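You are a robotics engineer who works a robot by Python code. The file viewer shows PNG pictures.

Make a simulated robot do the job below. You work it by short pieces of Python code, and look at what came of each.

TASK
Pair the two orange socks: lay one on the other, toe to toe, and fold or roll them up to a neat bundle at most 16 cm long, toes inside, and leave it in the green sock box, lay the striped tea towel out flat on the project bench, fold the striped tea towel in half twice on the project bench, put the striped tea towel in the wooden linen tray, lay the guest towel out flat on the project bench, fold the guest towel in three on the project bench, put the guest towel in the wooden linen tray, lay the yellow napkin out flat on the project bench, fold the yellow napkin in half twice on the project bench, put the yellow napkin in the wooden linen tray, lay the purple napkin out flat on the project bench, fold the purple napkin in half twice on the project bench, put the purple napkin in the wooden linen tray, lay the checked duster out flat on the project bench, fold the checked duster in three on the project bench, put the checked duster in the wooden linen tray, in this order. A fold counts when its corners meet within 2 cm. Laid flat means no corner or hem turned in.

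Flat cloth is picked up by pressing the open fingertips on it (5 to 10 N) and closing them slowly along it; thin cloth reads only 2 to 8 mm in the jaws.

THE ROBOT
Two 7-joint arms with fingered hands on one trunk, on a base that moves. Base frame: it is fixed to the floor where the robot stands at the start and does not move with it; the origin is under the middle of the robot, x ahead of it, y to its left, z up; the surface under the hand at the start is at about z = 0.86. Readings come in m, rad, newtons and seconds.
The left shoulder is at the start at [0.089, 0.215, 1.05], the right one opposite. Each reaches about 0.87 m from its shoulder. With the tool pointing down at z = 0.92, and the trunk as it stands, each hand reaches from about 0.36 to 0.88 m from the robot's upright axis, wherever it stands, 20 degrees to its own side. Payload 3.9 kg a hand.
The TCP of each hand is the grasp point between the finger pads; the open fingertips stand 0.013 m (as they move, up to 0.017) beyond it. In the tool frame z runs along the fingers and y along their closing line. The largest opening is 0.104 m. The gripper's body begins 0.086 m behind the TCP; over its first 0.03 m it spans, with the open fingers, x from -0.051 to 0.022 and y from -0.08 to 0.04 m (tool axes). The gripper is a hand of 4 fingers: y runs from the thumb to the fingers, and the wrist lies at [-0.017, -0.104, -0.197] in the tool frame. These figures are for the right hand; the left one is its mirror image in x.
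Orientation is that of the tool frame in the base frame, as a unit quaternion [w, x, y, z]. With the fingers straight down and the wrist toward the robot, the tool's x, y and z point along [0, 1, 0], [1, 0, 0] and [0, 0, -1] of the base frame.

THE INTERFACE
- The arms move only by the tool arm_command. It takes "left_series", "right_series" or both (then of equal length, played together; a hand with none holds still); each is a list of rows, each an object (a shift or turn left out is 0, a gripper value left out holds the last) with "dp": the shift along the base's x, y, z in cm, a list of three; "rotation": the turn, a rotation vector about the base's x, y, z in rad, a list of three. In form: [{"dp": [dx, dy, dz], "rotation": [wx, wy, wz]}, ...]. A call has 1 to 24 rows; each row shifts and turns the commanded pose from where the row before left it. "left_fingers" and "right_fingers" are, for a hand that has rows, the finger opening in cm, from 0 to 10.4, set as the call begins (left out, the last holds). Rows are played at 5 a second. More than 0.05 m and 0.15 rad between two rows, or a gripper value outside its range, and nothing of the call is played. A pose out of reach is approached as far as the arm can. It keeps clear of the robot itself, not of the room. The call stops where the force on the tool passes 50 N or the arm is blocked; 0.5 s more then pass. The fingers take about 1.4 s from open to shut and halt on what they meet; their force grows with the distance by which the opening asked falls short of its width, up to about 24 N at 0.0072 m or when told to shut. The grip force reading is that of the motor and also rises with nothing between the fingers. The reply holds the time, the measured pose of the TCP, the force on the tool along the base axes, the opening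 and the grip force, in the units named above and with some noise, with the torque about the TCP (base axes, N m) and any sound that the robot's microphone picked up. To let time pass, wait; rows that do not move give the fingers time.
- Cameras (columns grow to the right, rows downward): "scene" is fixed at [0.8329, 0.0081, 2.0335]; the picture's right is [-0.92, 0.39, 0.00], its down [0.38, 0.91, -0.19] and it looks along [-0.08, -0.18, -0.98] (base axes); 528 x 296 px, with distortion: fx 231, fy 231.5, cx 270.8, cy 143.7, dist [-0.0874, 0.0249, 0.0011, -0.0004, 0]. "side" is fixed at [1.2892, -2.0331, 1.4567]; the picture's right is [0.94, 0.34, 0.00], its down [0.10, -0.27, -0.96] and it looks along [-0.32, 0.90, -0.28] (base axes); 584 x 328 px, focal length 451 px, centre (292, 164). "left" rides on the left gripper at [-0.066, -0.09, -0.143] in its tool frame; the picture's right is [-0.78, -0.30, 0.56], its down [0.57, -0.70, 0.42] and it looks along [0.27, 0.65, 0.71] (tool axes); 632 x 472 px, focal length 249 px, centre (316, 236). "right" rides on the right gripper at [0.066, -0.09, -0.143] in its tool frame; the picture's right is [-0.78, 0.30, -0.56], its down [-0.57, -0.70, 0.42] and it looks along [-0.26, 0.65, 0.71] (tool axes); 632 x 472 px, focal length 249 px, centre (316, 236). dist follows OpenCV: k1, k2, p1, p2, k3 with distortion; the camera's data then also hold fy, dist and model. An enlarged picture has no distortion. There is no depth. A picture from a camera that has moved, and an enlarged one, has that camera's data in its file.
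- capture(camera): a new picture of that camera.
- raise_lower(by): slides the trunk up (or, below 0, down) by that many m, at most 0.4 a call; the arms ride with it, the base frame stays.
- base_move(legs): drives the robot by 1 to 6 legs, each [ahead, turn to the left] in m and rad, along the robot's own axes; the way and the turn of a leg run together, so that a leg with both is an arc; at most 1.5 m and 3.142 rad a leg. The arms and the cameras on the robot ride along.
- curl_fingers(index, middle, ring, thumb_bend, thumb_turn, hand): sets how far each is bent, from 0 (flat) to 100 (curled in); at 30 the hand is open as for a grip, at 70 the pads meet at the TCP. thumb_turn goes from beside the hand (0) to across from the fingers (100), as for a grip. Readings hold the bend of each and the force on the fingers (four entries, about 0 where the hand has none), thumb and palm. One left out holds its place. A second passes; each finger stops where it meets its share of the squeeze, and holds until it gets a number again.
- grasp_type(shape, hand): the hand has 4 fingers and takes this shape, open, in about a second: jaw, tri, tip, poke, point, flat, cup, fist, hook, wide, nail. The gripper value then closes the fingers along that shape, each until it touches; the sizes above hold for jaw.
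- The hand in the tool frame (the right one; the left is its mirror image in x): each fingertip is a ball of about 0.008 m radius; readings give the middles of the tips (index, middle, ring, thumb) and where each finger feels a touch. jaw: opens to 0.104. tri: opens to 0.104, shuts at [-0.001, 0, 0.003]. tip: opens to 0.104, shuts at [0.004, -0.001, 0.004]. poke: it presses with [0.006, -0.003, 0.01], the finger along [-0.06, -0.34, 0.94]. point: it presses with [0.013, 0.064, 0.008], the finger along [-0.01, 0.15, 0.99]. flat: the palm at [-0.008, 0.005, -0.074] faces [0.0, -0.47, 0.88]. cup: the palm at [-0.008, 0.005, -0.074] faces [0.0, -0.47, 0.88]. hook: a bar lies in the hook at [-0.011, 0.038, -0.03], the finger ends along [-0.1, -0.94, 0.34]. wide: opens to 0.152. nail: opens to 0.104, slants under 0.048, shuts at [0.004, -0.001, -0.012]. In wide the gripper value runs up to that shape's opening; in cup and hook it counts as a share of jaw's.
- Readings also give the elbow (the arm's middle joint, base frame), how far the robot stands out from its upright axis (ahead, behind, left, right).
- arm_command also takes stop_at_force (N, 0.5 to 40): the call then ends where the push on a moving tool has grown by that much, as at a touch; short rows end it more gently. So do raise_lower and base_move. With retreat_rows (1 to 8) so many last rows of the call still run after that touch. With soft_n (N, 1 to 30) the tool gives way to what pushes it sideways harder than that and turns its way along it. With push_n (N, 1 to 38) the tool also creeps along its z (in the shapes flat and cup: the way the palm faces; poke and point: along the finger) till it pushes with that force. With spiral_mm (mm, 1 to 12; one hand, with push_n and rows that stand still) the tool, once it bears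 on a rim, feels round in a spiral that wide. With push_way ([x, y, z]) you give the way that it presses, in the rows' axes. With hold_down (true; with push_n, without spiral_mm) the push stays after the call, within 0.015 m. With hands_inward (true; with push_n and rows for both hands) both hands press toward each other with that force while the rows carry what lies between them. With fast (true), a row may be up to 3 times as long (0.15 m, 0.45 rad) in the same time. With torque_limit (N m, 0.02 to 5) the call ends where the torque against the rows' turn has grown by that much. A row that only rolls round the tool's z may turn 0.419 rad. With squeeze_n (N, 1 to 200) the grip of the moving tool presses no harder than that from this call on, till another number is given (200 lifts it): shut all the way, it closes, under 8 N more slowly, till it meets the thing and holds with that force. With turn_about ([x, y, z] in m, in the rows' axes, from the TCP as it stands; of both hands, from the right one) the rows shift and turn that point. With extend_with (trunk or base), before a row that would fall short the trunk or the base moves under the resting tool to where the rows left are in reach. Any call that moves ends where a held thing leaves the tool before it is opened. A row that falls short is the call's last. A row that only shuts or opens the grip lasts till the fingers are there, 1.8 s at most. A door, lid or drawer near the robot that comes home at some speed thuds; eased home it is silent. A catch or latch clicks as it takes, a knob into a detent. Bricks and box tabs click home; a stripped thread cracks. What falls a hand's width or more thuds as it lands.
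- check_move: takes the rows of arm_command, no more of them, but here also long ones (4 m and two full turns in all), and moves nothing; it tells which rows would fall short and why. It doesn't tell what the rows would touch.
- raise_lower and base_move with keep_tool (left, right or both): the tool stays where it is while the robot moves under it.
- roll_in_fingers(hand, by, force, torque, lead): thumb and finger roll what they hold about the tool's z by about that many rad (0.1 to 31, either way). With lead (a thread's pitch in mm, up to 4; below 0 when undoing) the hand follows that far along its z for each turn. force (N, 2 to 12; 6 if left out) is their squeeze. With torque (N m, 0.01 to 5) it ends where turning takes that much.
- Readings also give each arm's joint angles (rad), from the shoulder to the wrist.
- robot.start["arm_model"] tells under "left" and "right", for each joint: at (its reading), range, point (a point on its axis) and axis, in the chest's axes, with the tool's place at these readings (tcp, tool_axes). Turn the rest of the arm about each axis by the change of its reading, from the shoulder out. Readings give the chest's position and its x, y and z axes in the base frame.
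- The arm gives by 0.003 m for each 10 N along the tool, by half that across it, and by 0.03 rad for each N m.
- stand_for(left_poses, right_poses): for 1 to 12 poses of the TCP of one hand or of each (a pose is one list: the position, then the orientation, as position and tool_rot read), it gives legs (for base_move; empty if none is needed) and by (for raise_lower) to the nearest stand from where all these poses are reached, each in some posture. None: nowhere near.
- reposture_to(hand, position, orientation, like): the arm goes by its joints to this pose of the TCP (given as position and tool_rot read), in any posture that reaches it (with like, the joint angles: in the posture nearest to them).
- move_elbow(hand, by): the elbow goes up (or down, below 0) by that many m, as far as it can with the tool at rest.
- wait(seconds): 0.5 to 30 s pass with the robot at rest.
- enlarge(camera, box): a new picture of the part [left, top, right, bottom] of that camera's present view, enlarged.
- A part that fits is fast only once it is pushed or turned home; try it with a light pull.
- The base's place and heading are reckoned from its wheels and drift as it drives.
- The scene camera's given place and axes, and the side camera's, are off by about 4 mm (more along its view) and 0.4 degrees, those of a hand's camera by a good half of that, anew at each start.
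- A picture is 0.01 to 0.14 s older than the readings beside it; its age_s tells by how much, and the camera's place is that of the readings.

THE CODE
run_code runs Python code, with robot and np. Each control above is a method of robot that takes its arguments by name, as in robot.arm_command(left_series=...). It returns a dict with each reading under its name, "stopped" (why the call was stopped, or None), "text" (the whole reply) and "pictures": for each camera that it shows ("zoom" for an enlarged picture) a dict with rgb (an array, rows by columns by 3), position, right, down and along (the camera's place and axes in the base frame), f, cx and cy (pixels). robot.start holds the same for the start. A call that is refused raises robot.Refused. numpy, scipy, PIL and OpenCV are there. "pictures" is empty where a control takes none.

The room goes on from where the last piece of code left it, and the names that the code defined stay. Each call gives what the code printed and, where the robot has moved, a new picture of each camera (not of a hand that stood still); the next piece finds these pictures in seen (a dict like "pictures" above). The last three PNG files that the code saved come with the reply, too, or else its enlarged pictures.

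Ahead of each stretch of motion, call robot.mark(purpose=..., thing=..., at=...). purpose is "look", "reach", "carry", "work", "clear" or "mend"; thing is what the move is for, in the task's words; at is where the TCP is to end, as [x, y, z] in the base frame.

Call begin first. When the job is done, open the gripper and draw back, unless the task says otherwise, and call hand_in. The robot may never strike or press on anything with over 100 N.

Request:
begin()

```text
The code runs in /workdir/runs/start0.
time: 0.0
left_position: [0.6036, 0.0272, 1.1572]
left_tool_rot: [0.0, 0.706, 0.708, 0.001]
left_ft_force: [0.3, 0.6, -0.5]
left_wrist_torque: [0.0, 0.0, 0.01]
left_opening: 0.1037
left_gripper_force: 0.1
left_shape: jaw
left_bend: [30.0, 30.0, 30.0, 30.0, 98.0]
left_finger forces: [0.0, 0.0, 0.0, 0.0, 0.0, 0.1]
left_fingertips: [[-0.0118, 0.0593, 0.0026], [0.0106, 0.0602, 0.0034], [0.0351, 0.0607, 0.0003], [0.0002, -0.0599, 0.0012]]
left_joint angles: [1.958, 0.782, -1.112, 1.058, -1.733, 1.62, -2.45]
left_elbow: [0.3331, 0.2854, 1.1941]
right_position: [0.3789, -0.4421, 1.132]
right_tool_rot: [0.001, 0.708, 0.706, 0.0]
right_ft_force: [0.4, 0.8, -0.4]
right_wrist_torque: [0.01, -0.02, -0.02]
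right_opening: 0.1035
right_gripper_force: 0.0
right_shape: jaw
right_bend: [30.0, 30.0, 30.0, 30.0, 98.0]
right_finger forces: [0.1, 0.0, 0.2, 0.0, 0.1, 0.1]
right_fingertips: [[0.0122, 0.0585, 0.0023], [-0.0109, 0.0605, 0.0047], [-0.034, 0.0587, -0.0007], [-0.0005, -0.0601, 0.0014]]
right_joint angles: [0.18, 1.492, 0.829, 2.011, 1.637, -1.948, 0.445]
right_elbow: [0.1082, -0.5104, 1.0255]
trunk travel left (down, up): [-0.475, 0.465]
robot x, y, heading: [-0.0012, -0.002, 0.0]
stands out: [0.68, 0.239, 0.36, 0.578]
chest position: [-0.0173, 0.0006, 1.0259]
chest axes: [[0.9999, 0.0, 0.017], [0.0, 1.0, 0.0001], [-0.017, -0.0001, 0.9999]]
at 0 s; pictures: scene, right, left, side
```

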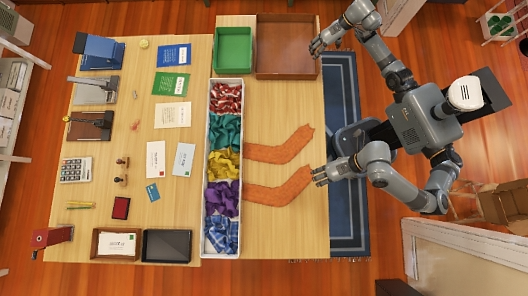

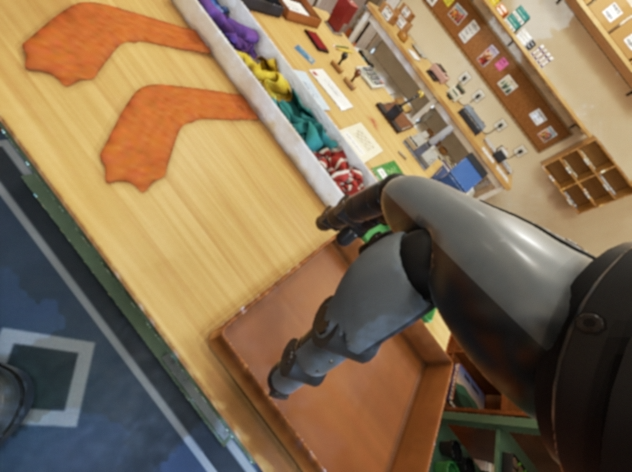

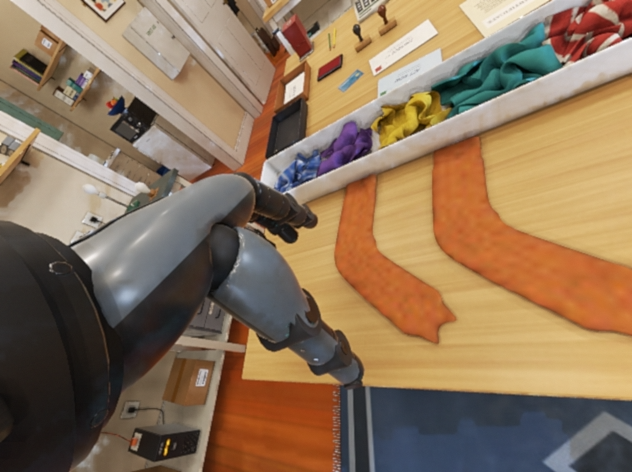

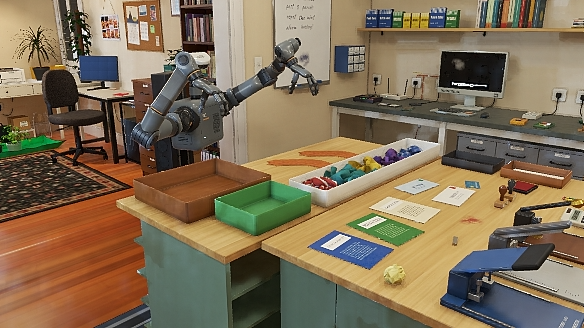

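```python
import numpy as np, cv2
from PIL import Image
print(robot.start.keys())
for k,v in robot.start['pictures'].items():
    print(k, {a:(b if a!='rgb' else b.shape) for a,b in v.items()})
r=robot.enlarge(camera='scene', box=[190,0,350,140]); Image.fromarray(r['pictures']['zoom']['rgb']).save('z1.png')
print({a:(b if a!='rgb' else b.shape) for a,b in r['pictures']['zoom'].items()})
r=robot.enlarge(camera='scene', box=[190,110,350,270]); Image.fromarray(r['pictures']['zoom']['rgb']).save('z2.png')
r=robot.enlarge(camera='side', box=[110,110,450,270]); Image.fromarray(r['pictures']['zoom']['rgb']).save('z3.png')
print(robot.start['arm_model'])
```

```text
dict_keys(['stopped', 'text', 'time', 'left_position', 'left_tool_rot', 'left_ft_force', 'left_wrist_torque', 'left_opening', 'left_gripper_force', 'left_shape', 'left_bend', 'left_finger forces', 'left_fingertips', 'left_joint angles', 'left_elbow', 'right_position', 'right_tool_rot', 'right_ft_force', 'right_wrist_torque', 'right_opening', 'right_gripper_force', 'right_shape', 'right_bend', 'right_finger forces', 'right_fingertips', 'right_joint angles', 'right_elbow', 'trunk travel left (down, up)', 'robot x, y, heading', 'stands out', 'chest position', 'chest axes', 'pictures', 'arm_model'])
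scene {'position': array([0.8329, 0.0081, 2.0335]), 'right': array([-0.9227,  0.3855,  0.    ]), 'down': array([ 0.3781,  0.9051, -0.1947]), 'along': array([-0.0751, -0.1797, -0.9809]), 'f': 231.0, 'cx': 270.8, 'cy': 143.7, 'fy': 231.5, 'dist': array([-0.0874,  0.0249,  0.0011, -0.0004,  0.    ]), 'model': 'radial', 'age_s': 0.046, 'rgb': (296, 528, 3)}
right {'position': array([ 0.2896, -0.3751,  1.2748]), 'right': array([ 0.2928, -0.7766,  0.5578]), 'down': array([-0.7039, -0.5699, -0.4238]), 'along': array([ 0.647 , -0.2686, -0.7136]), 'f': 248.8, 'cx': 316.0, 'cy': 236.0, 'age_s': 0.052, 'rgb': (472, 632, 3)}
left {'position': array([ 0.5125, -0.0383,  1.3001]), 'right': array([-0.2948, -0.7744, -0.5598]), 'down': array([-0.6997,  0.574 , -0.4253]), 'along': array([ 0.6508,  0.2663, -0.711 ]), 'f': 248.8, 'cx': 316.0, 'cy': 236.0, 'age_s': 0.029, 'rgb': (472, 632, 3)}
side {'position': array([ 1.2892, -2.0331,  1.4567]), 'right': array([0.9415, 0.3371, 0.    ]), 'down': array([ 0.0959, -0.2679, -0.9587]), 'along': array([-0.3232,  0.9025, -0.2846]), 'f': 450.6, 'cx': 292.0, 'cy': 164.0, 'age_s': 0.04, 'rgb': (328, 584, 3)}
{'position': array([0.8329, 0.0081, 2.0335]), 'right': array([-0.9227,  0.3855,  0.    ]), 'down': array([ 0.3781,  0.9051, -0.1947]), 'along': array([-0.0751, -0.1797, -0.9809]), 'f': 468.1, 'cx': 265.4, 'cy': 303.6, 'age_s': 0.046, 'rgb': (296, 528, 3)}
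{'left': {'at': [1.95808, 0.78226, -1.1109, 1.0568, -1.73276, 1.62054, -2.45027], 'range': [[-1.15192, 2.96706], [-0.40143, 2.56563], [-2.56563, 2.56563], [0.03491, 2.51327], [-2.86234, 2.86234], [-2.00713, 2.00713], [-3.00197, 3.00197]], 'point': [[0.0873, 0.1537, -0.0043], [0.1068, 0.2148, 0.0224], [0.1786, 0.2447, 0.0608], [0.3529, 0.2868, 0.1595], [0.4366, 0.2397, 0.2191], [0.5438, 0.0446, 0.3083], [0.5754, 0.0447, 0.2633]], 'axis': [[-0.005, -0.9554, -0.2954], [-0.3626, -0.2735, 0.8909], [-0.828, -0.3442, -0.4427], [0.5148, -0.1535, -0.8435], [-0.6007, 0.6374, -0.4826], [0.5207, 0.77, 0.3688], [-0.576, -0.0019, 0.8174]], 'slides': [False, False, False, False, False, False, False], 'tcp': [0.6419, 0.0282, 0.1085], 'tool_axes': [[-0.0006, 1.0, 0.0019], [0.9995, 0.0006, -0.0319], [-0.0319, 0.0019, -0.9995]]}, 'right': {'at': [0.17977, 1.49191, 0.82973, 2.01062, 1.6366, -1.94831, 0.44576], 'range': [[-1.15192, 2.96706], [-0.40143, 2.56563], [-2.56563, 2.56563], [0.03491, 2.51327], [-2.86234, 2.86234], [-2.00713, 2.00713], [-3.00197, 3.00197]], 'point': [[0.0873, -0.1534, -0.0043], [0.091, -0.2228, -0.004], [0.0966, -0.3091, -0.0104], [0.1263, -0.5113, -0.0007], [0.187, -0.4948, 0.0933], [0.3186, -0.4576, 0.2902], [0.3503, -0.4578, 0.2453]], 'axis': [[0.005, -0.9553, 0.2956], [-0.9867, -0.0529, -0.154], [0.0649, -0.9951, -0.0741], [-0.8288, -0.0951, 0.5514], [0.4753, 0.4005, 0.7834], [0.3492, -0.9031, 0.2498], [0.5755, -0.0037, -0.8178]], 'slides': [False, False, False, False, False, False, False], 'tcp': [0.4167, -0.4415, 0.0904], 'tool_axes': [[0.0037, 1.0, -0.0019], [0.9995, -0.0038, -0.0325], [-0.0326, -0.0018, -0.9995]]}}
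at 0 s; pictures: z1.png, z2.png, z3.png
```

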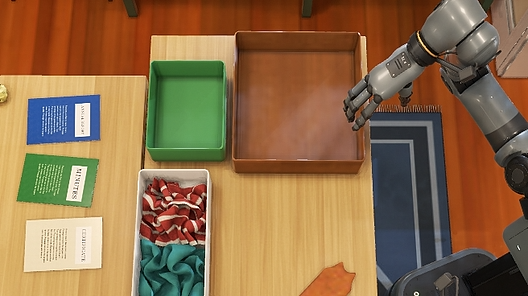

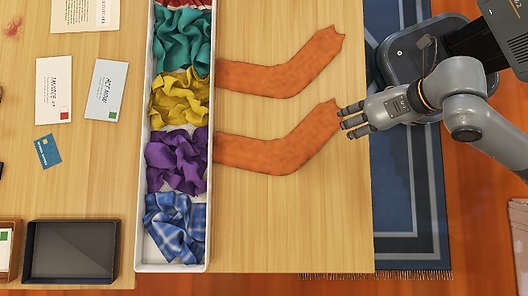

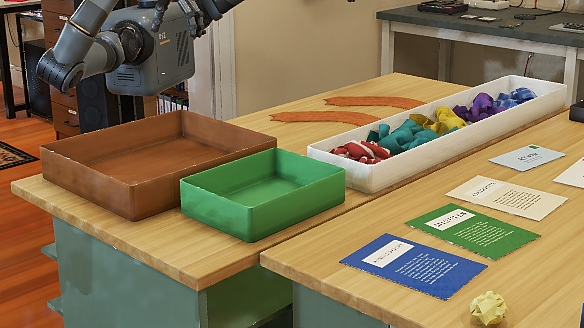

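```python
from scipy.spatial.transform import Rotation as Rot
from PIL import ImageDraw
def proj(pic,P):
    P=np.asarray(P,float); d=P-pic['position']
    x=d@pic['right']; y=d@pic['down']; z=d@pic['along']
    z=np.where(np.abs(z)<1e-6,1e-6,z)
    u=x/z; v=y/z
    if 'dist' in pic and pic['dist'] is not None:
        k1,k2,p1,p2,k3=pic['dist']; r2=u*u+v*v; s=1+k1*r2+k2*r2*r2+k3*r2**3
        u,v=u*s+2*p1*u*v+p2*(r2+2*u*u), v*s+p1*(r2+2*v*v)+2*p2*u*v
    return np.stack([pic['cx']+pic['f']*u, pic['cy']+pic.get('fy',pic['f'])*v],-1), z
def ray(pic,px):
    u=(px[0]-pic['cx'])/pic['f']; v=(px[1]-pic['cy'])/pic.get('fy',pic['f'])
    if 'dist' in pic:
        K=np.eye(3); o=cv2.undistortPoints(np.array([[[u,v]]],float),K,np.array(pic['dist'])); u,v=o[0,0]
    d=pic['along']+u*pic['right']+v*pic['down']; return d/np.linalg.norm(d)
def hit(pic,px,z):
    d=ray(pic,px); t=(z-pic['position'][2])/d[2]; return pic['position']+t*d
def tri(pa,a,pb,b):
    d1=ray(pa,a); d2=ray(pb,b); A=np.stack([d1,-d2],1); t=np.linalg.lstsq(A,pb['position']-pa['position'],rcond=None)[0]
    p1=pa['position']+t[0]*d1; p2=pb['position']+t[1]*d2; return (p1+p2)/2, np.linalg.norm(p1-p2)
S=robot.start['pictures']
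for n,px in dict(nearR=(319,15),nearL=(330,258),farR=(216,15),farL=(201,259)).items():
    print(n,hit(S['scene'],px,0.86))
```

```text
nearR [ 0.17006671 -0.82387253  0.86      ]
nearL [0.69546352 0.42080933 0.86      ]
farR [ 0.74318131 -1.06392528  0.86      ]
farL [1.27229029 0.18564778 0.86      ]
at 0 s; pictures: none, as the robot has not moved
```

```python
TH=np.radians(-22.75)
Ub=np.array([np.cos(TH),np.sin(TH),0]); Vb=np.array([-np.sin(TH),np.cos(TH),0]); Zb=np.array([0,0,1.])
RB=np.stack([Ub,Vb,Zb],1)  # bench->base
def B(u,v=None,z=None):
    if v is None: return RB@np.asarray(u,float)
    return RB@np.array([u,v,z],float)
def toB(p): return np.asarray(p,float)@RB
ZT=0.86
def scene_tiles(u0,u1,v0,v1,z=None,tile=(110,62)):
    z=ZT if z is None else z
    sc=robot.capture(camera='scene')['pictures']['scene']
    C=np.array([B(u,v,z) for u in (u0,u1) for v in (v0,v1)])
    px,_=proj(sc,C); x0,y0=np.floor(px.min(0))-3; x1,y1=np.ceil(px.max(0))+3
    x0=max(x0,0);y0=max(y0,0);x1=min(x1,528);y1=min(y1,296)
    nx=int(np.ceil((x1-x0)/(tile[0]-10))); ny=int(np.ceil((y1-y0)/(tile[1]-8)))
    out=[]
    for i in range(nx):
        for j in range(ny):
            cx=x0+(i+.5)*(x1-x0)/nx; cy=y0+(j+.5)*(y1-y0)/ny
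            l=int(np.clip(cx-tile[0]/2,0,528-tile[0])); t=int(np.clip(cy-tile[1]/2,0,296-tile[1]))
            out.append(robot.enlarge(camera='scene',box=[l,t,l+tile[0],t+tile[1]])['pictures']['zoom'])
    return out
def rectify(pics,u0,u1,v0,v1,z=None,res=0.001):
    # image: up = +U (away), left = +V
    z=ZT if z is None else z
    if isinstance(pics,dict): pics=[pics]
    H=int(round((u1-u0)/res)); W=int(round((v1-v0)/res))
    uu=u1-(np.arange(H)+.5)*res; vv=v1-(np.arange(W)+.5)*res
    UU,VV=np.meshgrid(uu,vv,indexing='ij')
    P=np.stack([UU,VV,np.full_like(UU,z)],-1)@RB.T
    acc=np.zeros((H,W,3)); ws=np.zeros((H,W))
    for p in pics:
        px,d=proj(p,P); h,w=p['rgb'].shape[:2]
        mx=(px[...,0]-.5).astype(np.float32); my=(px[...,1]-.5).astype(np.float32)
        im=cv2.remap(p['rgb'],mx,my,cv2.INTER_CUBIC,borderMode=cv2.BORDER_REPLICATE).astype(float)
        wt=np.clip(np.minimum(np.minimum(mx,w-1-mx),np.minimum(my,h-1-my)),0,None)*(d>0.01)
        acc+=im*wt[...,None]; ws+=wt
    return (acc/np.maximum(ws,1e-9)[...,None]).clip(0,255).astype(np.uint8), (u0,u1,v0,v1,res)
def grid(img,ext,step=0.05,name='top.png',pts=None,alpha=70):
    u0,u1,v0,v1,res=ext
    im=Image.fromarray(img).convert('RGB'); d=ImageDraw.Draw(im,'RGBA')
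    for u in np.arange(np.ceil(u0/step)*step,u1,step):
        y=(u1-u)/res; d.line([(0,y),(im.width,y)],fill=(0,0,0,alpha)); d.text((2,y-11),f'{u:.2f}',fill=(0,0,255,255))
    for v in np.arange(np.ceil(v0/step)*step,v1,step):
        x=(v1-v)/res; d.line([(x,0),(x,im.height)],fill=(0,0,0,alpha)); d.text((x+2,im.height-12),f'{v:.2f}',fill=(0,0,255,255))
    for p in (pts or []):
        x=(v1-p[1])/res; y=(u1-p[0])/res; d.ellipse([x-3,y-3,x+3,y+3],outline=(255,0,255,255),width=2)
    im.save(name); return im
def top(u0=0.45,u1=1.12,v0=-0.72,v1=0.68,z=None,res=0.001,name='top.png',pts=None,step=0.05):
    global TILES
    TILES=scene_tiles(u0,u1,v0,v1,z)
    img,ext=rectify(TILES,u0,u1,v0,v1,z,res); grid(img,ext,name=name,pts=pts,step=step); return img,ext
img,ext=top()
print(len(TILES))
img,ext=rectify(S['left'],0.45,1.0,-0.1,0.6,res=0.0008); grid(img,ext,name='l.png')
img,ext=rectify(S['right'],0.45,1.0,-0.2,0.5,res=0.0008); grid(img,ext,name='r.png')
```

```text
10
at 0 s; pictures: top.png, l.png, r.png
```

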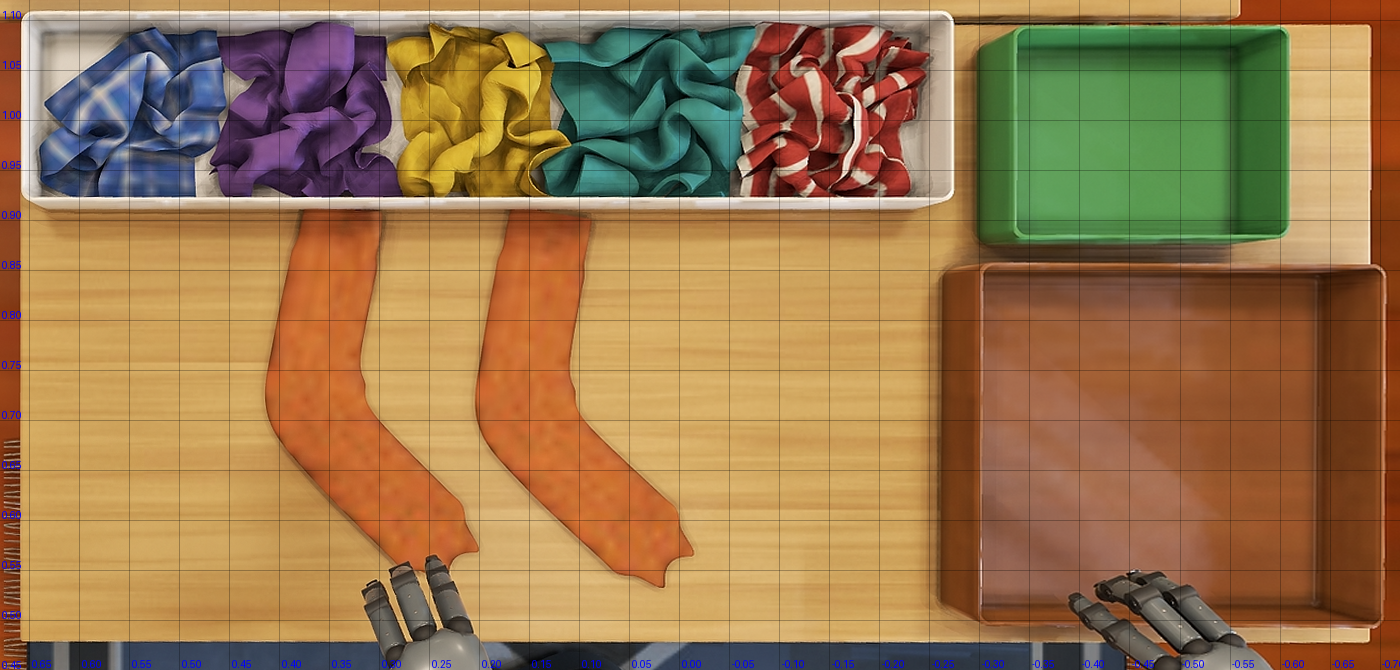

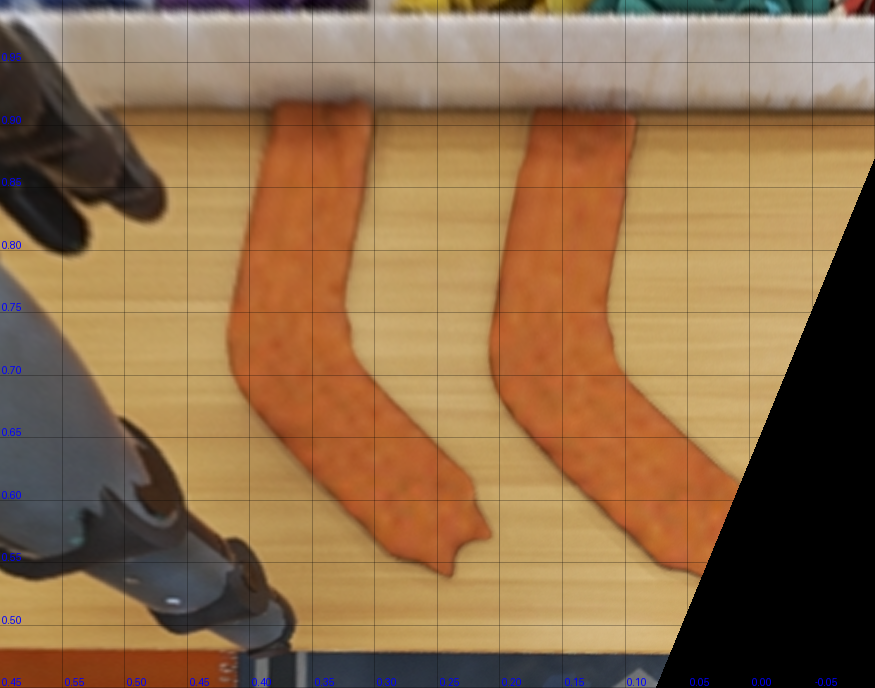

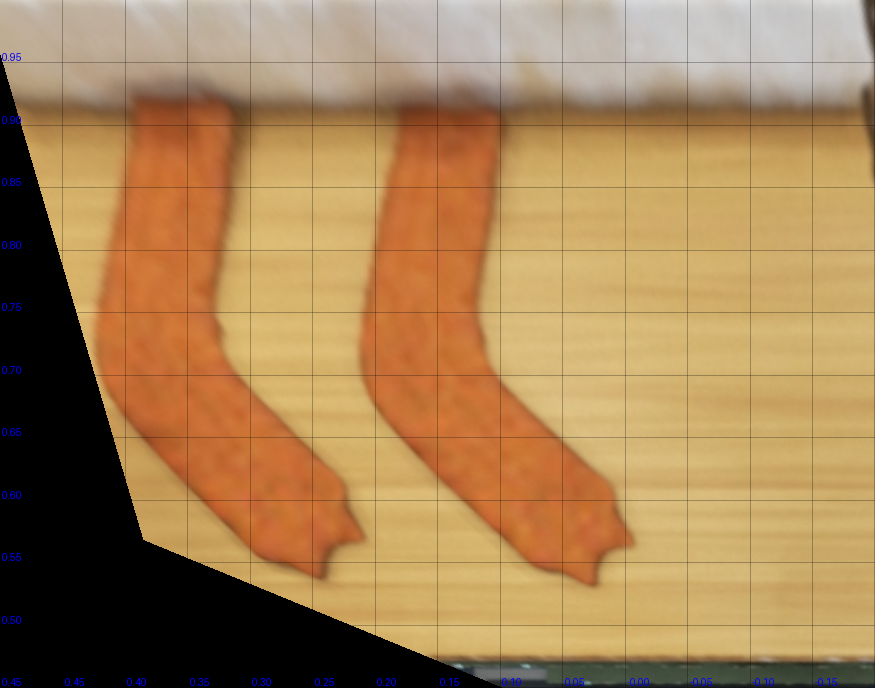

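```python
r=robot.enlarge(camera='scene', box=[290,70,450,200]); zb=r['pictures']['zoom']; Image.fromarray(zb['rgb']).resize((1056,592),Image.LANCZOS).save('z1.png')
img,ext=rectify(zb,-0.3,0.7,-0.5,0.5,z=0.25,res=0.0015); grid(img,ext,name='b.png',step=0.1)
r=robot.enlarge(camera='side', box=[110,150,330,328]); zs=r['pictures']['zoom']; Image.fromarray(zs['rgb']).resize((1168,656),Image.LANCZOS).save('z2.png')
print(robot.start['text'][:200])
```

```text
time: 0.0
left_position: [0.6036, 0.0272, 1.1572]
left_tool_rot: [0.0, 0.706, 0.708, 0.001]
left_ft_force: [0.3, 0.6, -0.5]
left_wrist_torque: [0.0, 0.0, 0.01]
left_opening: 0.1037
left_gripper_force:
at 0 s; pictures: z1.png, b.png, z2.png
```

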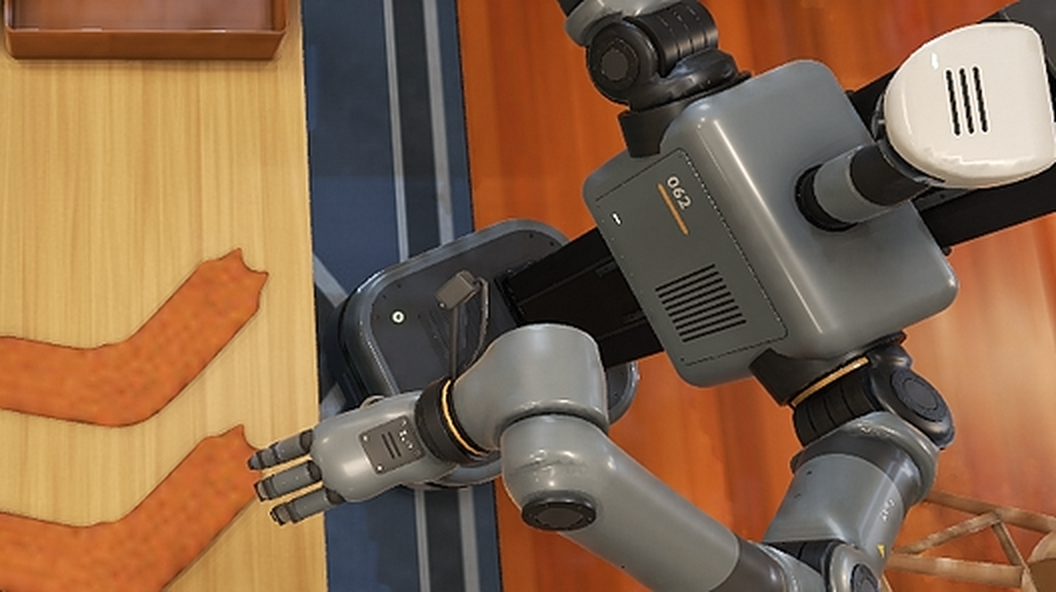

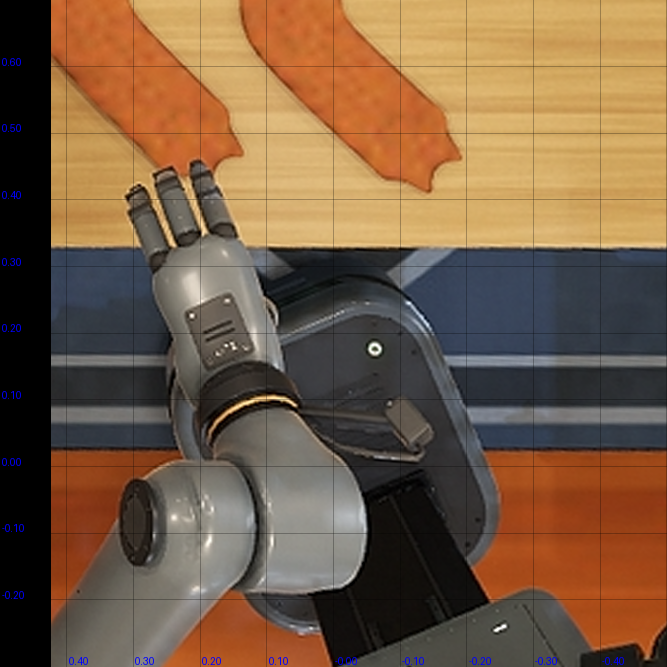

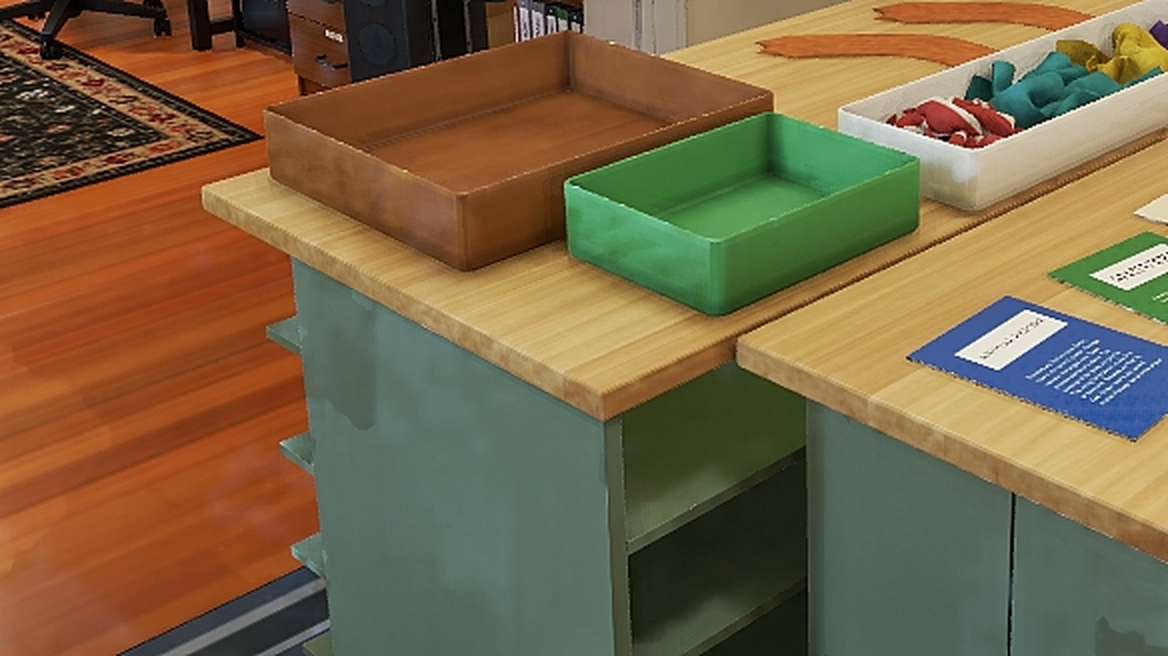

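```python
zs2=dict(zs); 
sc=S['scene']
# rim corners seen in the side zoom (picture was shown doubled)
def zhit(px,uv):
    d=ray(zs,(px[0]/2,px[1]/2)); return d
t0=rectify(scene_tiles(0.45,1.12,-0.72,0.68),0.45,1.12,-0.72,0.68)
def scene_ray_from_top(u,v):
    p=B(u,v,ZT); d=p-sc['position']; return d/np.linalg.norm(d)
def tri2(uv,px):
    d1=scene_ray_from_top(*uv); d2=ray(zs,(px[0]/2,px[1]/2)); A=np.stack([d1,-d2],1); t=np.linalg.lstsq(A,zs['position']-sc['position'],rcond=None)[0]
    p1=sc['position']+t[0]*d1; p2=zs['position']+t[1]*d2; return np.round(toB((p1+p2)/2),3), round(np.linalg.norm(p1-p2),4)
print('tray far right',tri2((0.85,-0.705),(465,193)))
print('tray near right',tri2((0.495,-0.703),(266,108)))
print('tray near left',tri2((0.497,-0.30),(570,32)))
print('tray far left',tri2((0.853,-0.302),(772,95)))
print('box far right',tri2((1.092,-0.607),(717,241)))
print('box near right',tri2((0.884,-0.607),(567,182)))
print('box near left',tri2((0.884,-0.335),(771,114)))
print('box far left',tri2((1.092,-0.335),(918,158)))
print('bin far right',tri2((1.107,-0.27),(972,151)))
print('bin near right',tri2((0.92,-0.27),(840,108)))
print('bench corner',tri2((0.478,-0.69),(203,187)),tri2((1.095,-0.69),(603,395)))
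AM=robot.start['arm_model']
def fk(h,q):
    m=AM[h]; R=np.eye(3); t=np.zeros(3); pts=[]; axs=[]
    for i in range(7):
        p=R@np.array(m['point'][i])+t; a=R@np.array(m['axis'][i]); a/=np.linalg.norm(a)
        pts.append(p); axs.append(a)
        Ri=Rot.from_rotvec(a*(q[i]-m['at'][i])).as_matrix()
        R=Ri@R; t=Ri@(t-p)+p
    T=np.array(m['tool_axes']).T
    return R@np.array(m['tcp'])+t, R@T, np.array(pts), np.array(axs)
def ik(h,p,Rm,q0,it=120):
    lo,hi=np.array(AM[h]['range']).T; q=np.array(q0,float)
    for k in range(it):
        P,Rr,pts,axs=fk(h,q)
        e=np.r_[p-P,0.3*Rot.from_matrix(Rm@Rr.T).as_rotvec()]
        if np.linalg.norm(e)<3e-4: break
        J=np.r_[np.cross(axs,P-pts).T,0.3*axs.T]
        for _ in range(2):
            dq=J.T@np.linalg.solve(J@J.T+1e-3*np.eye(6),e)
            bad=((q<=lo+0.031)&(dq<0))|((q>=hi-0.031)&(dq>0))
            if not bad.any(): break
            J=J.copy(); J[:,bad]=0
        q=np.clip(q+dq*min(1,0.3/np.abs(dq).max()),lo+0.03,hi-0.03)
    return q,np.linalg.norm(e)
R0=np.array([[0,1,0],[1,0,0],[0,0,-1.]]).T
def Rz(a): return Rot.from_euler('z',a,degrees=True).as_matrix()
def Ry(a): return Rot.from_euler('y',a,degrees=True).as_matrix()
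def Rx(a): return Rot.from_euler('x',a,degrees=True).as_matrix()
q0=AM['right']['at']
for lift in (0,0.12,0.25):
  for yaw in (0,45,90):
    print('lift',lift,'yaw',yaw)
    for y in (0.2,0,-0.2,-0.4,-0.6):
        s=''
        for x in np.arange(0.25,0.96,0.1):
            q,e=ik('right',np.array([x+0.017,y,0.873-1.026-lift]),Rz(yaw)@R0,[0.8,1.0,0.8,1.5,1.5,-1.5,1.2])
            el=fk('right',q)[2][3][2]+1.026+lift
            s+= f'{el:.2f} ' if e<1e-3 else ' --  '
        print(f'  y{y:5.1f}',s)
```

```text
tray far right (array([ 0.846, -0.628,  0.943]), np.float64(0.0063))
tray near right (array([ 0.516, -0.627,  0.944]), np.float64(0.004))
tray near left (array([ 0.517, -0.254,  0.943]), np.float64(0.0032))
tray far left (array([ 0.847, -0.259,  0.94 ]), np.float64(0.0003))
box far right (array([ 1.071, -0.545,  0.937]), np.float64(0.0014))
box near right (array([ 0.877, -0.544,  0.937]), np.float64(0.004))
box near left (array([ 0.877, -0.291,  0.936]), np.float64(0.0021))
box far left (array([ 1.069, -0.292,  0.937]), np.float64(0.003))
bin far right (array([ 1.085, -0.234,  0.932]), np.float64(0.0024))
bin near right (array([ 0.912, -0.23 ,  0.935]), np.float64(0.0039))
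bench corner (array([ 0.481, -0.682,  0.868]), np.float64(0.0025)) (array([ 1.094, -0.685,  0.864]), np.float64(0.0023))
lift 0 yaw 0
  y  0.2  --  1.02 0.99 1.00 1.01  --   --   --  
  y  0.0  --   --  0.92 0.94 0.95 0.98  --   --  
  y -0.2  --   --   --  0.90 0.91 0.95  --   --  
  y -0.4  --   --  0.84 0.87 0.91 0.96  --   --  
  y -0.6 0.83 0.84 0.86 0.91 0.96  --   --   --  
lift 0 yaw 45
  y  0.2 0.99 0.94 0.94 0.95 0.98  --   --   --  
  y  0.0  --   --  0.87 0.88 0.92 0.98  --   --  
  y -0.2  --   --  0.82 0.85 0.89 0.96  --   --  
  y -0.4  --  0.82 0.83 0.87 0.92  --   --   --  
  y -0.6 0.91 0.91 0.93 0.97  --   --   --   --  
lift 0 yaw 90
  y  0.2 0.91 0.88 0.90 0.94  --   --   --   --  
  y  0.0  --   --  0.83 0.87 0.94  --   --   --  
  y -0.2  --  1.00 0.85 0.88 0.93  --   --   --  
  y -0.4 0.91 0.92 0.95 0.97 1.05  --   --   --  
  y -0.6 1.05 1.15 1.05  --   --   --   --   --  
lift 0.12 yaw 0
  y  0.2 1.08 0.99 1.00 1.03 1.06  --   --   --  
  y  0.0  --  0.88 0.93 0.97 0.99 1.04  --   --  
  y -0.2  --   --  0.90 0.94 0.96 1.00  --   --  
  y -0.4  --   --  0.91 0.93 0.97 1.02  --   --  
  y -0.6 0.91 0.91 0.94 0.97 1.03  --   --   --  
lift 0.12 yaw 45
  y  0.2 0.93 0.93 0.96 0.99 1.04  --   --   --  
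  y  0.0  --  0.85 0.90 0.93 0.97 1.05  --   --  
  y -0.2  --   --  0.89 0.91 0.96 1.03  --   --  
  y -0.4  --  0.90 0.90 0.94 0.99  --   --   --  
  y -0.6 0.97 0.98 0.99 1.04  --   --   --   --  
lift 0.12 yaw 90
  y  0.2 0.90 0.92 0.95 1.00  --   --   --   --  
  y  0.0  --  0.87 0.89 0.94 1.01  --   --   --  
  y -0.2  --  0.88 0.91 0.94 1.00  --   --   --  
  y -0.4 0.99 0.99 1.00 1.02  --   --   --   --  
  y -0.6 1.16 1.16 1.11  --   --   --   --   --  
lift 0.25 yaw 0
  y  0.2 1.00 1.01 1.04 1.08  --   --   --   --  
  y  0.0 1.02 0.99 0.99 1.02 1.06 1.14  --   --  
  y -0.2  --  1.03 1.00 1.00 1.03 1.09  --   --  
  y -0.4  --  1.01 1.00 1.02 1.05 1.13  --   --  
  y -0.6 1.01 1.02 1.04 1.07 1.17  --   --   --  
lift 0.25 yaw 45
  y  0.2 0.98 0.99 1.02 1.06 1.15  --   --   --  
  y  0.0 1.05 0.99 0.99 1.01 1.06  --   --   --  
  y -0.2  --  1.01 0.99 1.01 1.05 1.15  --   --  
  y -0.4 1.02 1.00 1.01 1.04 1.09  --   --   --  
  y -0.6 1.06 1.06 1.09  --   --   --   --   --  
lift 0.25 yaw 90
  y  0.2 0.98 1.00 1.03 1.10  --   --   --   --  
  y  0.0 1.00 0.98 0.99 1.03 1.12  --   --   --  
  y -0.2 1.01 1.01 1.01 1.04 1.11  --   --   --  
  y -0.4 1.09 1.07 1.08 1.10  --   --   --   --  
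  y -0.6 1.22 1.19  --   --   --   --   --   --
at 0 s; pictures: 026_zoom.png, 027_zoom.png, 028_zoom.png
```

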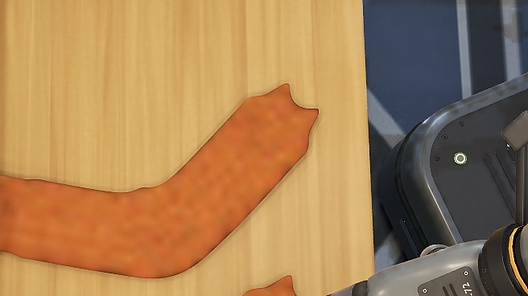

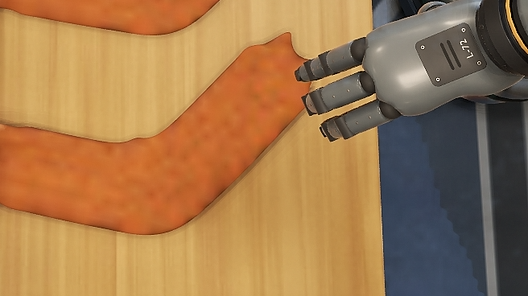

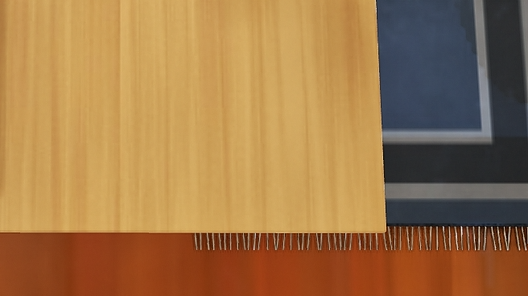

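```python
ST=robot.start
def upd(r):
    global ST
    ST=r; return r
def pose(h,r=None):
    r=r or ST
    q=r[h+'_tool_rot']; Rm=Rot.from_quat([q[1],q[2],q[3],q[0]]).as_matrix()
    return toB(r[h+'_position']), RB.T@Rm
def ypr(Rm):
    return np.round(Rot.from_matrix(Rm@R0.T).as_euler('ZYX',degrees=True),1)
def show(r=None,hands=('left','right')):
    r=r or ST
    print('t',r['time'],'stopped',r['stopped'])
    for h in hands:
        p,Rm=pose(h,r)
        print(f" {h:5s} p",np.round(p,4),'ypr',ypr(Rm),'F',np.round(toB(r[h+'_ft_force']),1),'open',r[h+'_opening'],'gf',r[h+'_gripper_force'],'ff',r[h+'_finger forces'],'elb',np.round(toB(r[h+'_elbow']),2))
robot.mark(purpose='reach',thing='orange socks',at=B(0.7,0.3,1.15).tolist())
r=upd(robot.base_move(legs=[[0.19,0],[0,float(TH)]])); print(r['text'])
r=upd(robot.raise_lower(by=0.2,keep_tool='both')); show(); print(r['robot x, y, heading'],r['chest position'],r['left_joint angles'],r['right_joint angles'])
```

```text
time: 3.1
left_position: [0.7554, -0.206, 1.1624]
left_tool_rot: [0.0, 0.831, 0.557, 0.002]
left_ft_force: [-0.2, -0.3, 0.0]
left_wrist_torque: [0.02, -0.02, 0.01]
left_opening: 0.1037
left_gripper_force: 0.1
left_shape: jaw
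left_bend: [30.0, 30.0, 30.0, 30.0, 98.0]
left_finger forces: [0.0, 0.1, 0.0, 0.0, 0.1, 0.0]
left_fingertips: [[-0.0118, 0.0593, 0.0026], [0.0106, 0.0602, 0.0034], [0.0351, 0.0607, 0.0003], [0.0002, -0.0599, 0.0012]]
left_joint angles: [1.974, 0.817, -1.098, 1.122, -1.726, 1.644, -2.416]
left_elbow: [0.6011, 0.1486, 1.1956]
right_position: [0.3677, -0.555, 1.137]
right_tool_rot: [0.001, 0.833, 0.553, 0.0]
right_ft_force: [0.0, -0.4, 0.9]
right_wrist_torque: [0.02, 0.01, -0.01]
right_opening: 0.1037
right_gripper_force: 0.1
right_shape: jaw
right_bend: [30.0, 30.0, 30.0, 30.0, 98.0]
right_finger forces: [0.1, 0.0, 0.0, 0.0, 0.1, 0.0]
right_fingertips: [[0.0122, 0.0585, 0.0023], [-0.0109, 0.0605, 0.0047], [-0.0346, 0.06, 0.0], [-0.0005, -0.0601, 0.0014]]
right_joint angles: [0.183, 1.466, 0.894, 2.035, 1.646, -2.002, 0.454]
right_elbow: [0.0915, -0.5147, 1.0214]
trunk travel left (down, up): [-0.475, 0.465]
robot x, y, heading: [0.1828, 0.0001, -0.392]
stands out: [0.682, 0.243, 0.368, 0.579]
chest position: [0.1857, -0.0006, 1.0289]
chest axes: [[0.9241, -0.382, 0.0], [0.382, 0.9241, 0.0007], [-0.0003, -0.0006, 1.0]]
t 6.5 stopped None
 left  p [0.777  0.1018 1.1673] ypr [ 0.4 -0.1  0.1] F [0.4 0.5 0.4] open 0.1037 gf 0.0 ff [0.0, 0.0, 0.0, 0.1, 0.0, 0.0] elb [0.51 0.42 1.32]
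 right p [ 0.553  -0.3679  1.1395] ypr [-0.1 -0.1 -0.1] F [ 0.1 -0.2 -1.4] open 0.1037 gf 0.1 ff [0.1, 0.0, 0.0, 0.0, 0.0, 0.0] elb [ 0.22 -0.4   1.06]
[0.1828, 0.0001, -0.392] [0.1854, 0.0007, 1.2252] [1.674, 0.92, -1.199, 1.543, -1.864, 1.4, -2.135] [-0.183, 0.923, 0.841, 2.424, 1.251, -1.819, 0.291]
at 7 s; pictures: scene, right, left, side
```

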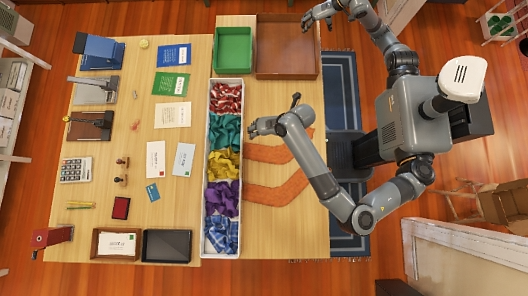

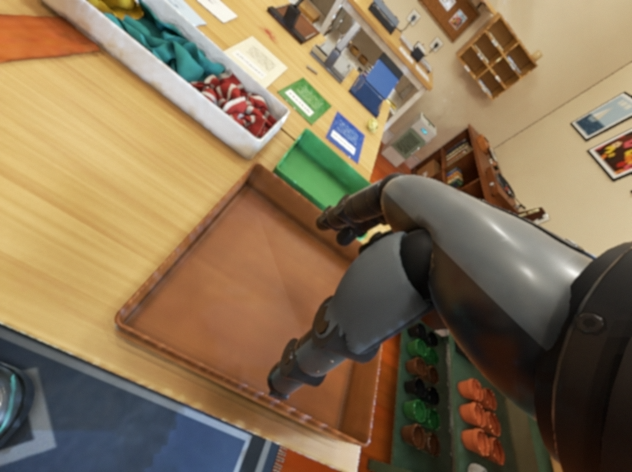

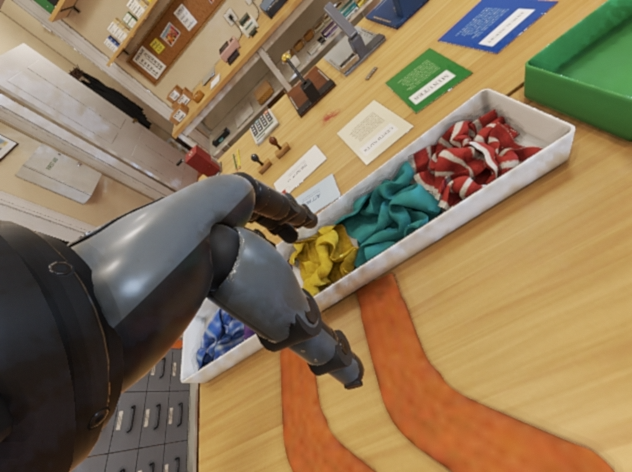

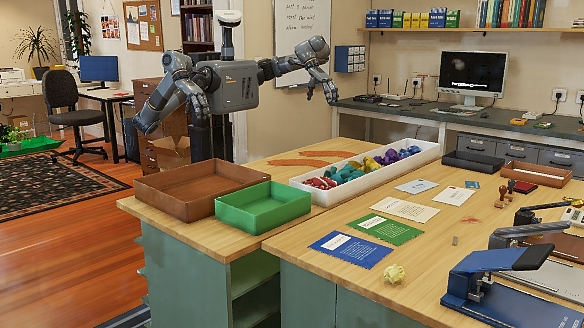

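```python
def tips(h,r=None):
    p,Rm=pose(h,r); return p+np.array((r or ST)[h+'_fingertips'])@Rm.T
def zoom_at(cam,pB,half=30):
    full=robot.capture(camera=cam)['pictures'][cam]; H,W=full['rgb'].shape[:2]
    px,_=proj(full,B(pB)); hh=half*H/W
    l=int(np.clip(px[0]-half,0,W-2*half)); t=int(np.clip(px[1]-hh,0,H-2*hh))
    return robot.enlarge(camera=cam,box=[l,t,int(l+2*half),int(t+2*hh)])['pictures']['zoom']
def mark(pic,pts,col=(255,0,255),rad=3):
    im=Image.fromarray(pic['rgb']).copy(); d=ImageDraw.Draw(im)
    for p in pts:
        (x,y),_=proj(pic,B(p)); d.ellipse([x-rad,y-rad,x+rad,y+rad],outline=col)
    return im
def sheet(ims,name,cols=2):
    w=max(i.width for i in ims); h=max(i.height for i in ims); rows=(len(ims)+cols-1)//cols
    o=Image.new('RGB',(w*cols,h*rows))
    for k,i in enumerate(ims): o.paste(i,((k%cols)*w,(k//cols)*h))
    o.save(name)
ims=[]
for h in ('left','right'):
    for cam in ('scene','side'):
        z=zoom_at(cam,pose(h)[0]+[0,0,0.04],half=45); ims.append(mark(z,tips(h)))
sheet(ims,'a.png')
img,ext=rectify(seen['left'],0.55,1.0,-0.3,0.45,res=0.001); a=grid(img,ext,name='l.png')
img,ext=rectify(seen['right'],0.45,1.0,-0.5,0.25,res=0.001); b=grid(img,ext,name='r.png')
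```

```text
at 7 s; pictures: a.png, l.png, r.png
```

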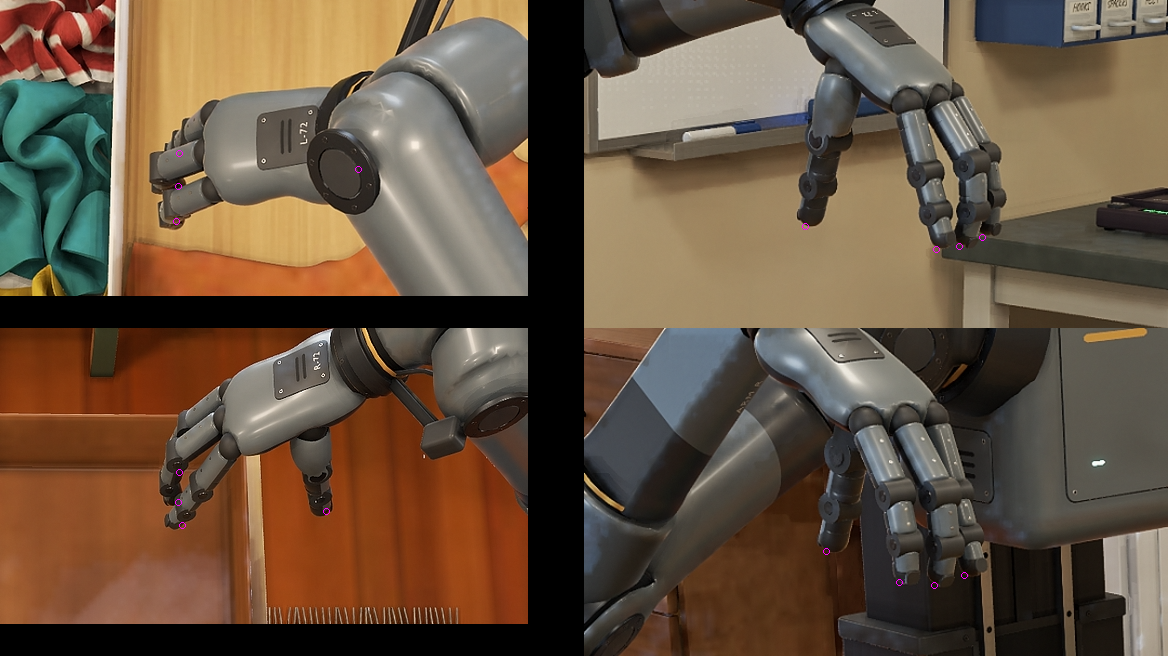

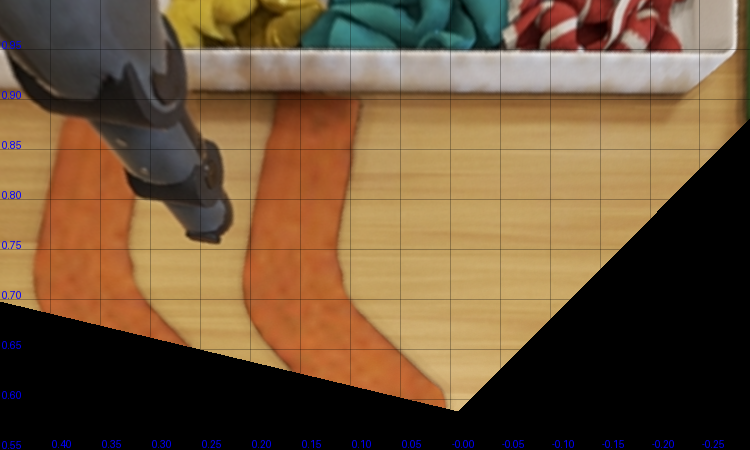

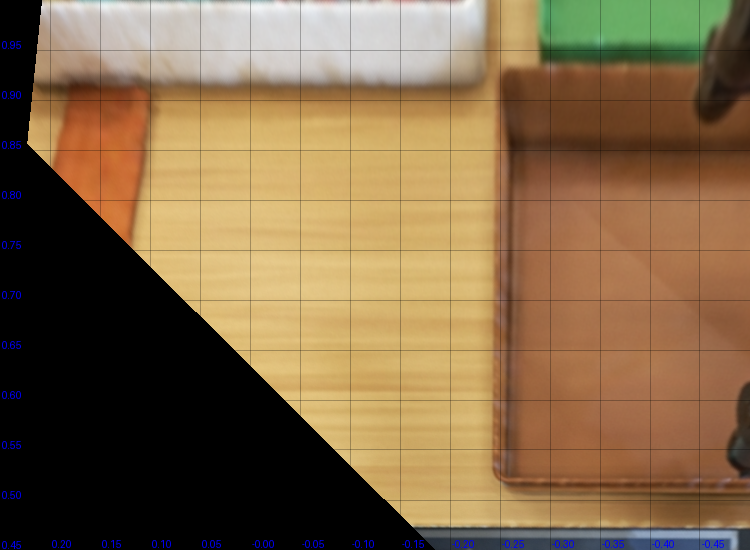

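```python
from scipy.interpolate import PchipInterpolator, CubicSpline
from scipy.spatial.transform import Slerp
def ori(yaw=0,pitch=0,roll=0):
    # yaw about vertical; pitch>0 tips the fingers forward (along tool y); roll>0 tips the fingers to the hand's left
    return Rz(yaw)@Ry(-pitch)@Rx(roll)@R0
def W(u,v,z,o=None): return (np.array([u,v,z],float),o)
def dense(h,wps,start=None,N=400,knots=None):
    p0,Ra=start or pose(h); P=[p0]; Rs=[Ra]
    for p,o in wps:
        P.append(np.asarray(p,float)); Rs.append(Rs[-1] if o is None else o)
    P=np.array(P); RR=Rot.from_matrix(np.array(Rs))
    c=np.maximum(np.linalg.norm(np.diff(P,axis=0),axis=1)/0.045,(RR[1:]*RR[:-1].inv()).magnitude()/0.135)+1e-3
    return P,RR,c
def plan(left=None,right=None,speed=1.0,ease=True,minrows=1,start=None,sync=True,lin=False):
    D={h:dense(h,w,(start or {}).get(h)) for h,w in (('left',left),('right',right)) if w is not None}
    if sync and len(D)==2 and len(D['left'][2])==len(D['right'][2]):
        c=np.maximum(D['left'][2],D['right'][2]); D={h:(D[h][0],D[h][1],c) for h in D}
    tot=max(d[2].sum() for d in D.values())
    n=max(minrows,int(np.ceil(tot/speed)))
    while True:
        if ease and n>=4:
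            w=np.ones(n); w[0]=0.55; w[-1]=0.45
            if n>=8: w[1]=0.9; w[-2]=0.75; w[0]=0.45; w[-1]=0.35
        else: w=np.ones(n)
        s=np.r_[0,np.cumsum(w)/w.sum()].clip(0,1); out={}; ok=True; paths={}
        for h,(P,RR,c) in D.items():
            k=np.r_[0,np.cumsum(c)/c.sum()]; k[-1]=1
            pp=np.stack([np.interp(s,k,P[:,i]) for i in range(3)],1) if lin else PchipInterpolator(k,P)(s)
            rr=Slerp(k,RR)(s)
            dp=np.diff(pp,axis=0); dr=(rr[1:]*rr[:-1].inv()).as_rotvec()
            if np.linalg.norm(dp,axis=1).max()>0.049*min(1,speed*1.15) or np.linalg.norm(dr,axis=1).max()>0.147: ok=False
            out[h+'_series']=[{'dp':(100*(RB@a)).round(3).tolist(),'rotation':(RB@b).round(5).tolist()} for a,b in zip(dp,dr)]
        if ok: return out
        n+=1
def chk(left=None,right=None,**k):
    s=plan(left,right,**k)
    n=len(next(iter(s.values())))
    if n>24:
        g=int(np.ceil(n/24)); s2={}
        for h,rows in s.items():
            s2[h]=[]
            for i in range(0,n,g):
                R_=Rot.identity()
                for x in rows[i:i+g]: R_=Rot.from_rotvec(x['rotation'])*R_
                s2[h].append({'dp':np.sum([x['dp'] for x in rows[i:i+g]],0).tolist(),'rotation':R_.as_rotvec().tolist()})
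        s=s2
    r=robot.check_move(**s); print(n,'rows:',r['text'][:700]); return r
def move(left=None,right=None,speed=1.0,lf=None,rf=None,ease=True,minrows=1,hold=0,lin=False,quiet=False,**kw):
    s=plan(left,right,speed,ease,minrows,lin=lin)
    for h in s: s[h]+= [{'dp':[0,0,0]}]*hold
    n=len(next(iter(s.values()))); nc=int(np.ceil(n/24)); per=int(np.ceil(n/nc))
    for i in range(0,n,per):
        a={h:rows[i:i+per] for h,rows in s.items()}
        if i==0:
            if lf is not None: a['left_fingers']=lf
            if rf is not None: a['right_fingers']=rf
        r=upd(robot.arm_command(**a,**kw))
        if r['stopped']: print('STOPPED:',r['stopped']); break
    for h,w in (('left',left),('right',right)):
        if w is not None and not r['stopped'] and 'push_n' not in kw:
            e=np.linalg.norm(pose(h)[0]-w[-1][0])
            if e>0.006: print('SHORT',h,round(e,4),[l for l in r['text'].split('\n') if ':' not in l or 'short' in l][:3])
    return r
def still(hands,n=3,lf=None,rf=None,**kw):
    a={h+'_series':[{'dp':[0,0,0]}]*n for h in hands}
    if lf is not None: a['left_fingers']=lf
    if rf is not None: a['right_fingers']=rf
    r=upd(robot.arm_command(**a,**kw))
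    if r['stopped']: print('STOPPED:',r['stopped'])
    return r
def mk(purpose,thing,p): robot.mark(purpose=purpose,thing=thing,at=[round(float(x),4) for x in B(p)])
LR=('left','right')
oL=ori(-85); oR=ori(42)
Lw=[W(0.83,0.33,1.0,oL),W(0.85,0.347,0.895)]; Rw=[W(0.57,0.2,1.0,oR),W(0.592,0.25,0.895)]
chk(Lw,Rw)
chk(Lw+[W(0.845,0.24,1.0),W(0.845,0.135,0.88)],Rw+[W(0.59,0.14,1.0),W(0.587,0.038,0.88)])
```

```text
21 rows: left hand would fall short: row 7, 8, 9, 10, 11, 12, 13, 14, 15, 16, 17, 18, 19, 20 (row 7: joint 7 at its end (1 is at the shoulder); short by 0.012 m and 0.052 rad; another posture of the arm reaches the last pose; with extend_with the robot looks for a place from which the rows are in reach)
right hand would fall short: row 2, 3, 4, 5, 6, 7, 8, 9, 10, 11, 12, 13, 14, 15, 16, 17, 18, 19 (row 2: joint 1, 4 at its end (1 is at the shoulder); short by 0.013 m and 0.017 rad; another posture of the arm reaches the last pose; with extend_with the robot looks for a place from which the rows are in reach)
left fingertips at the last pose, as now bent (base frame): [[0.888, -0.06, 0.886], [0.909, -
29 rows: left hand would fall short: row 4, 5, 6, 7, 8, 9, 10, 11, 12, 13, 14, 15 (row 4: joint 7 at its end (1 is at the shoulder); short by 0.033 m and 0.157 rad; another posture of the arm reaches the last pose; with extend_with the robot looks for a place from which the rows are in reach)
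right hand would fall short: row 1, 2, 3, 4, 5, 6, 7, 8, 9, 10, 11, 12, 13, 14, 15 (row 1: joint 1, 4 at its end (1 is at the shoulder); short by 0.013 m and 0.017 rad; another posture of the arm reaches the last pose; with extend_with the robot looks for a place from which the rows are in reach)
left fingertips at the last pose, as now bent (base frame): [[0.801, -0.253, 0.871], [0.823, -0.261, 0.87], [0.846, -
at 7 s; pictures: scene, side
```

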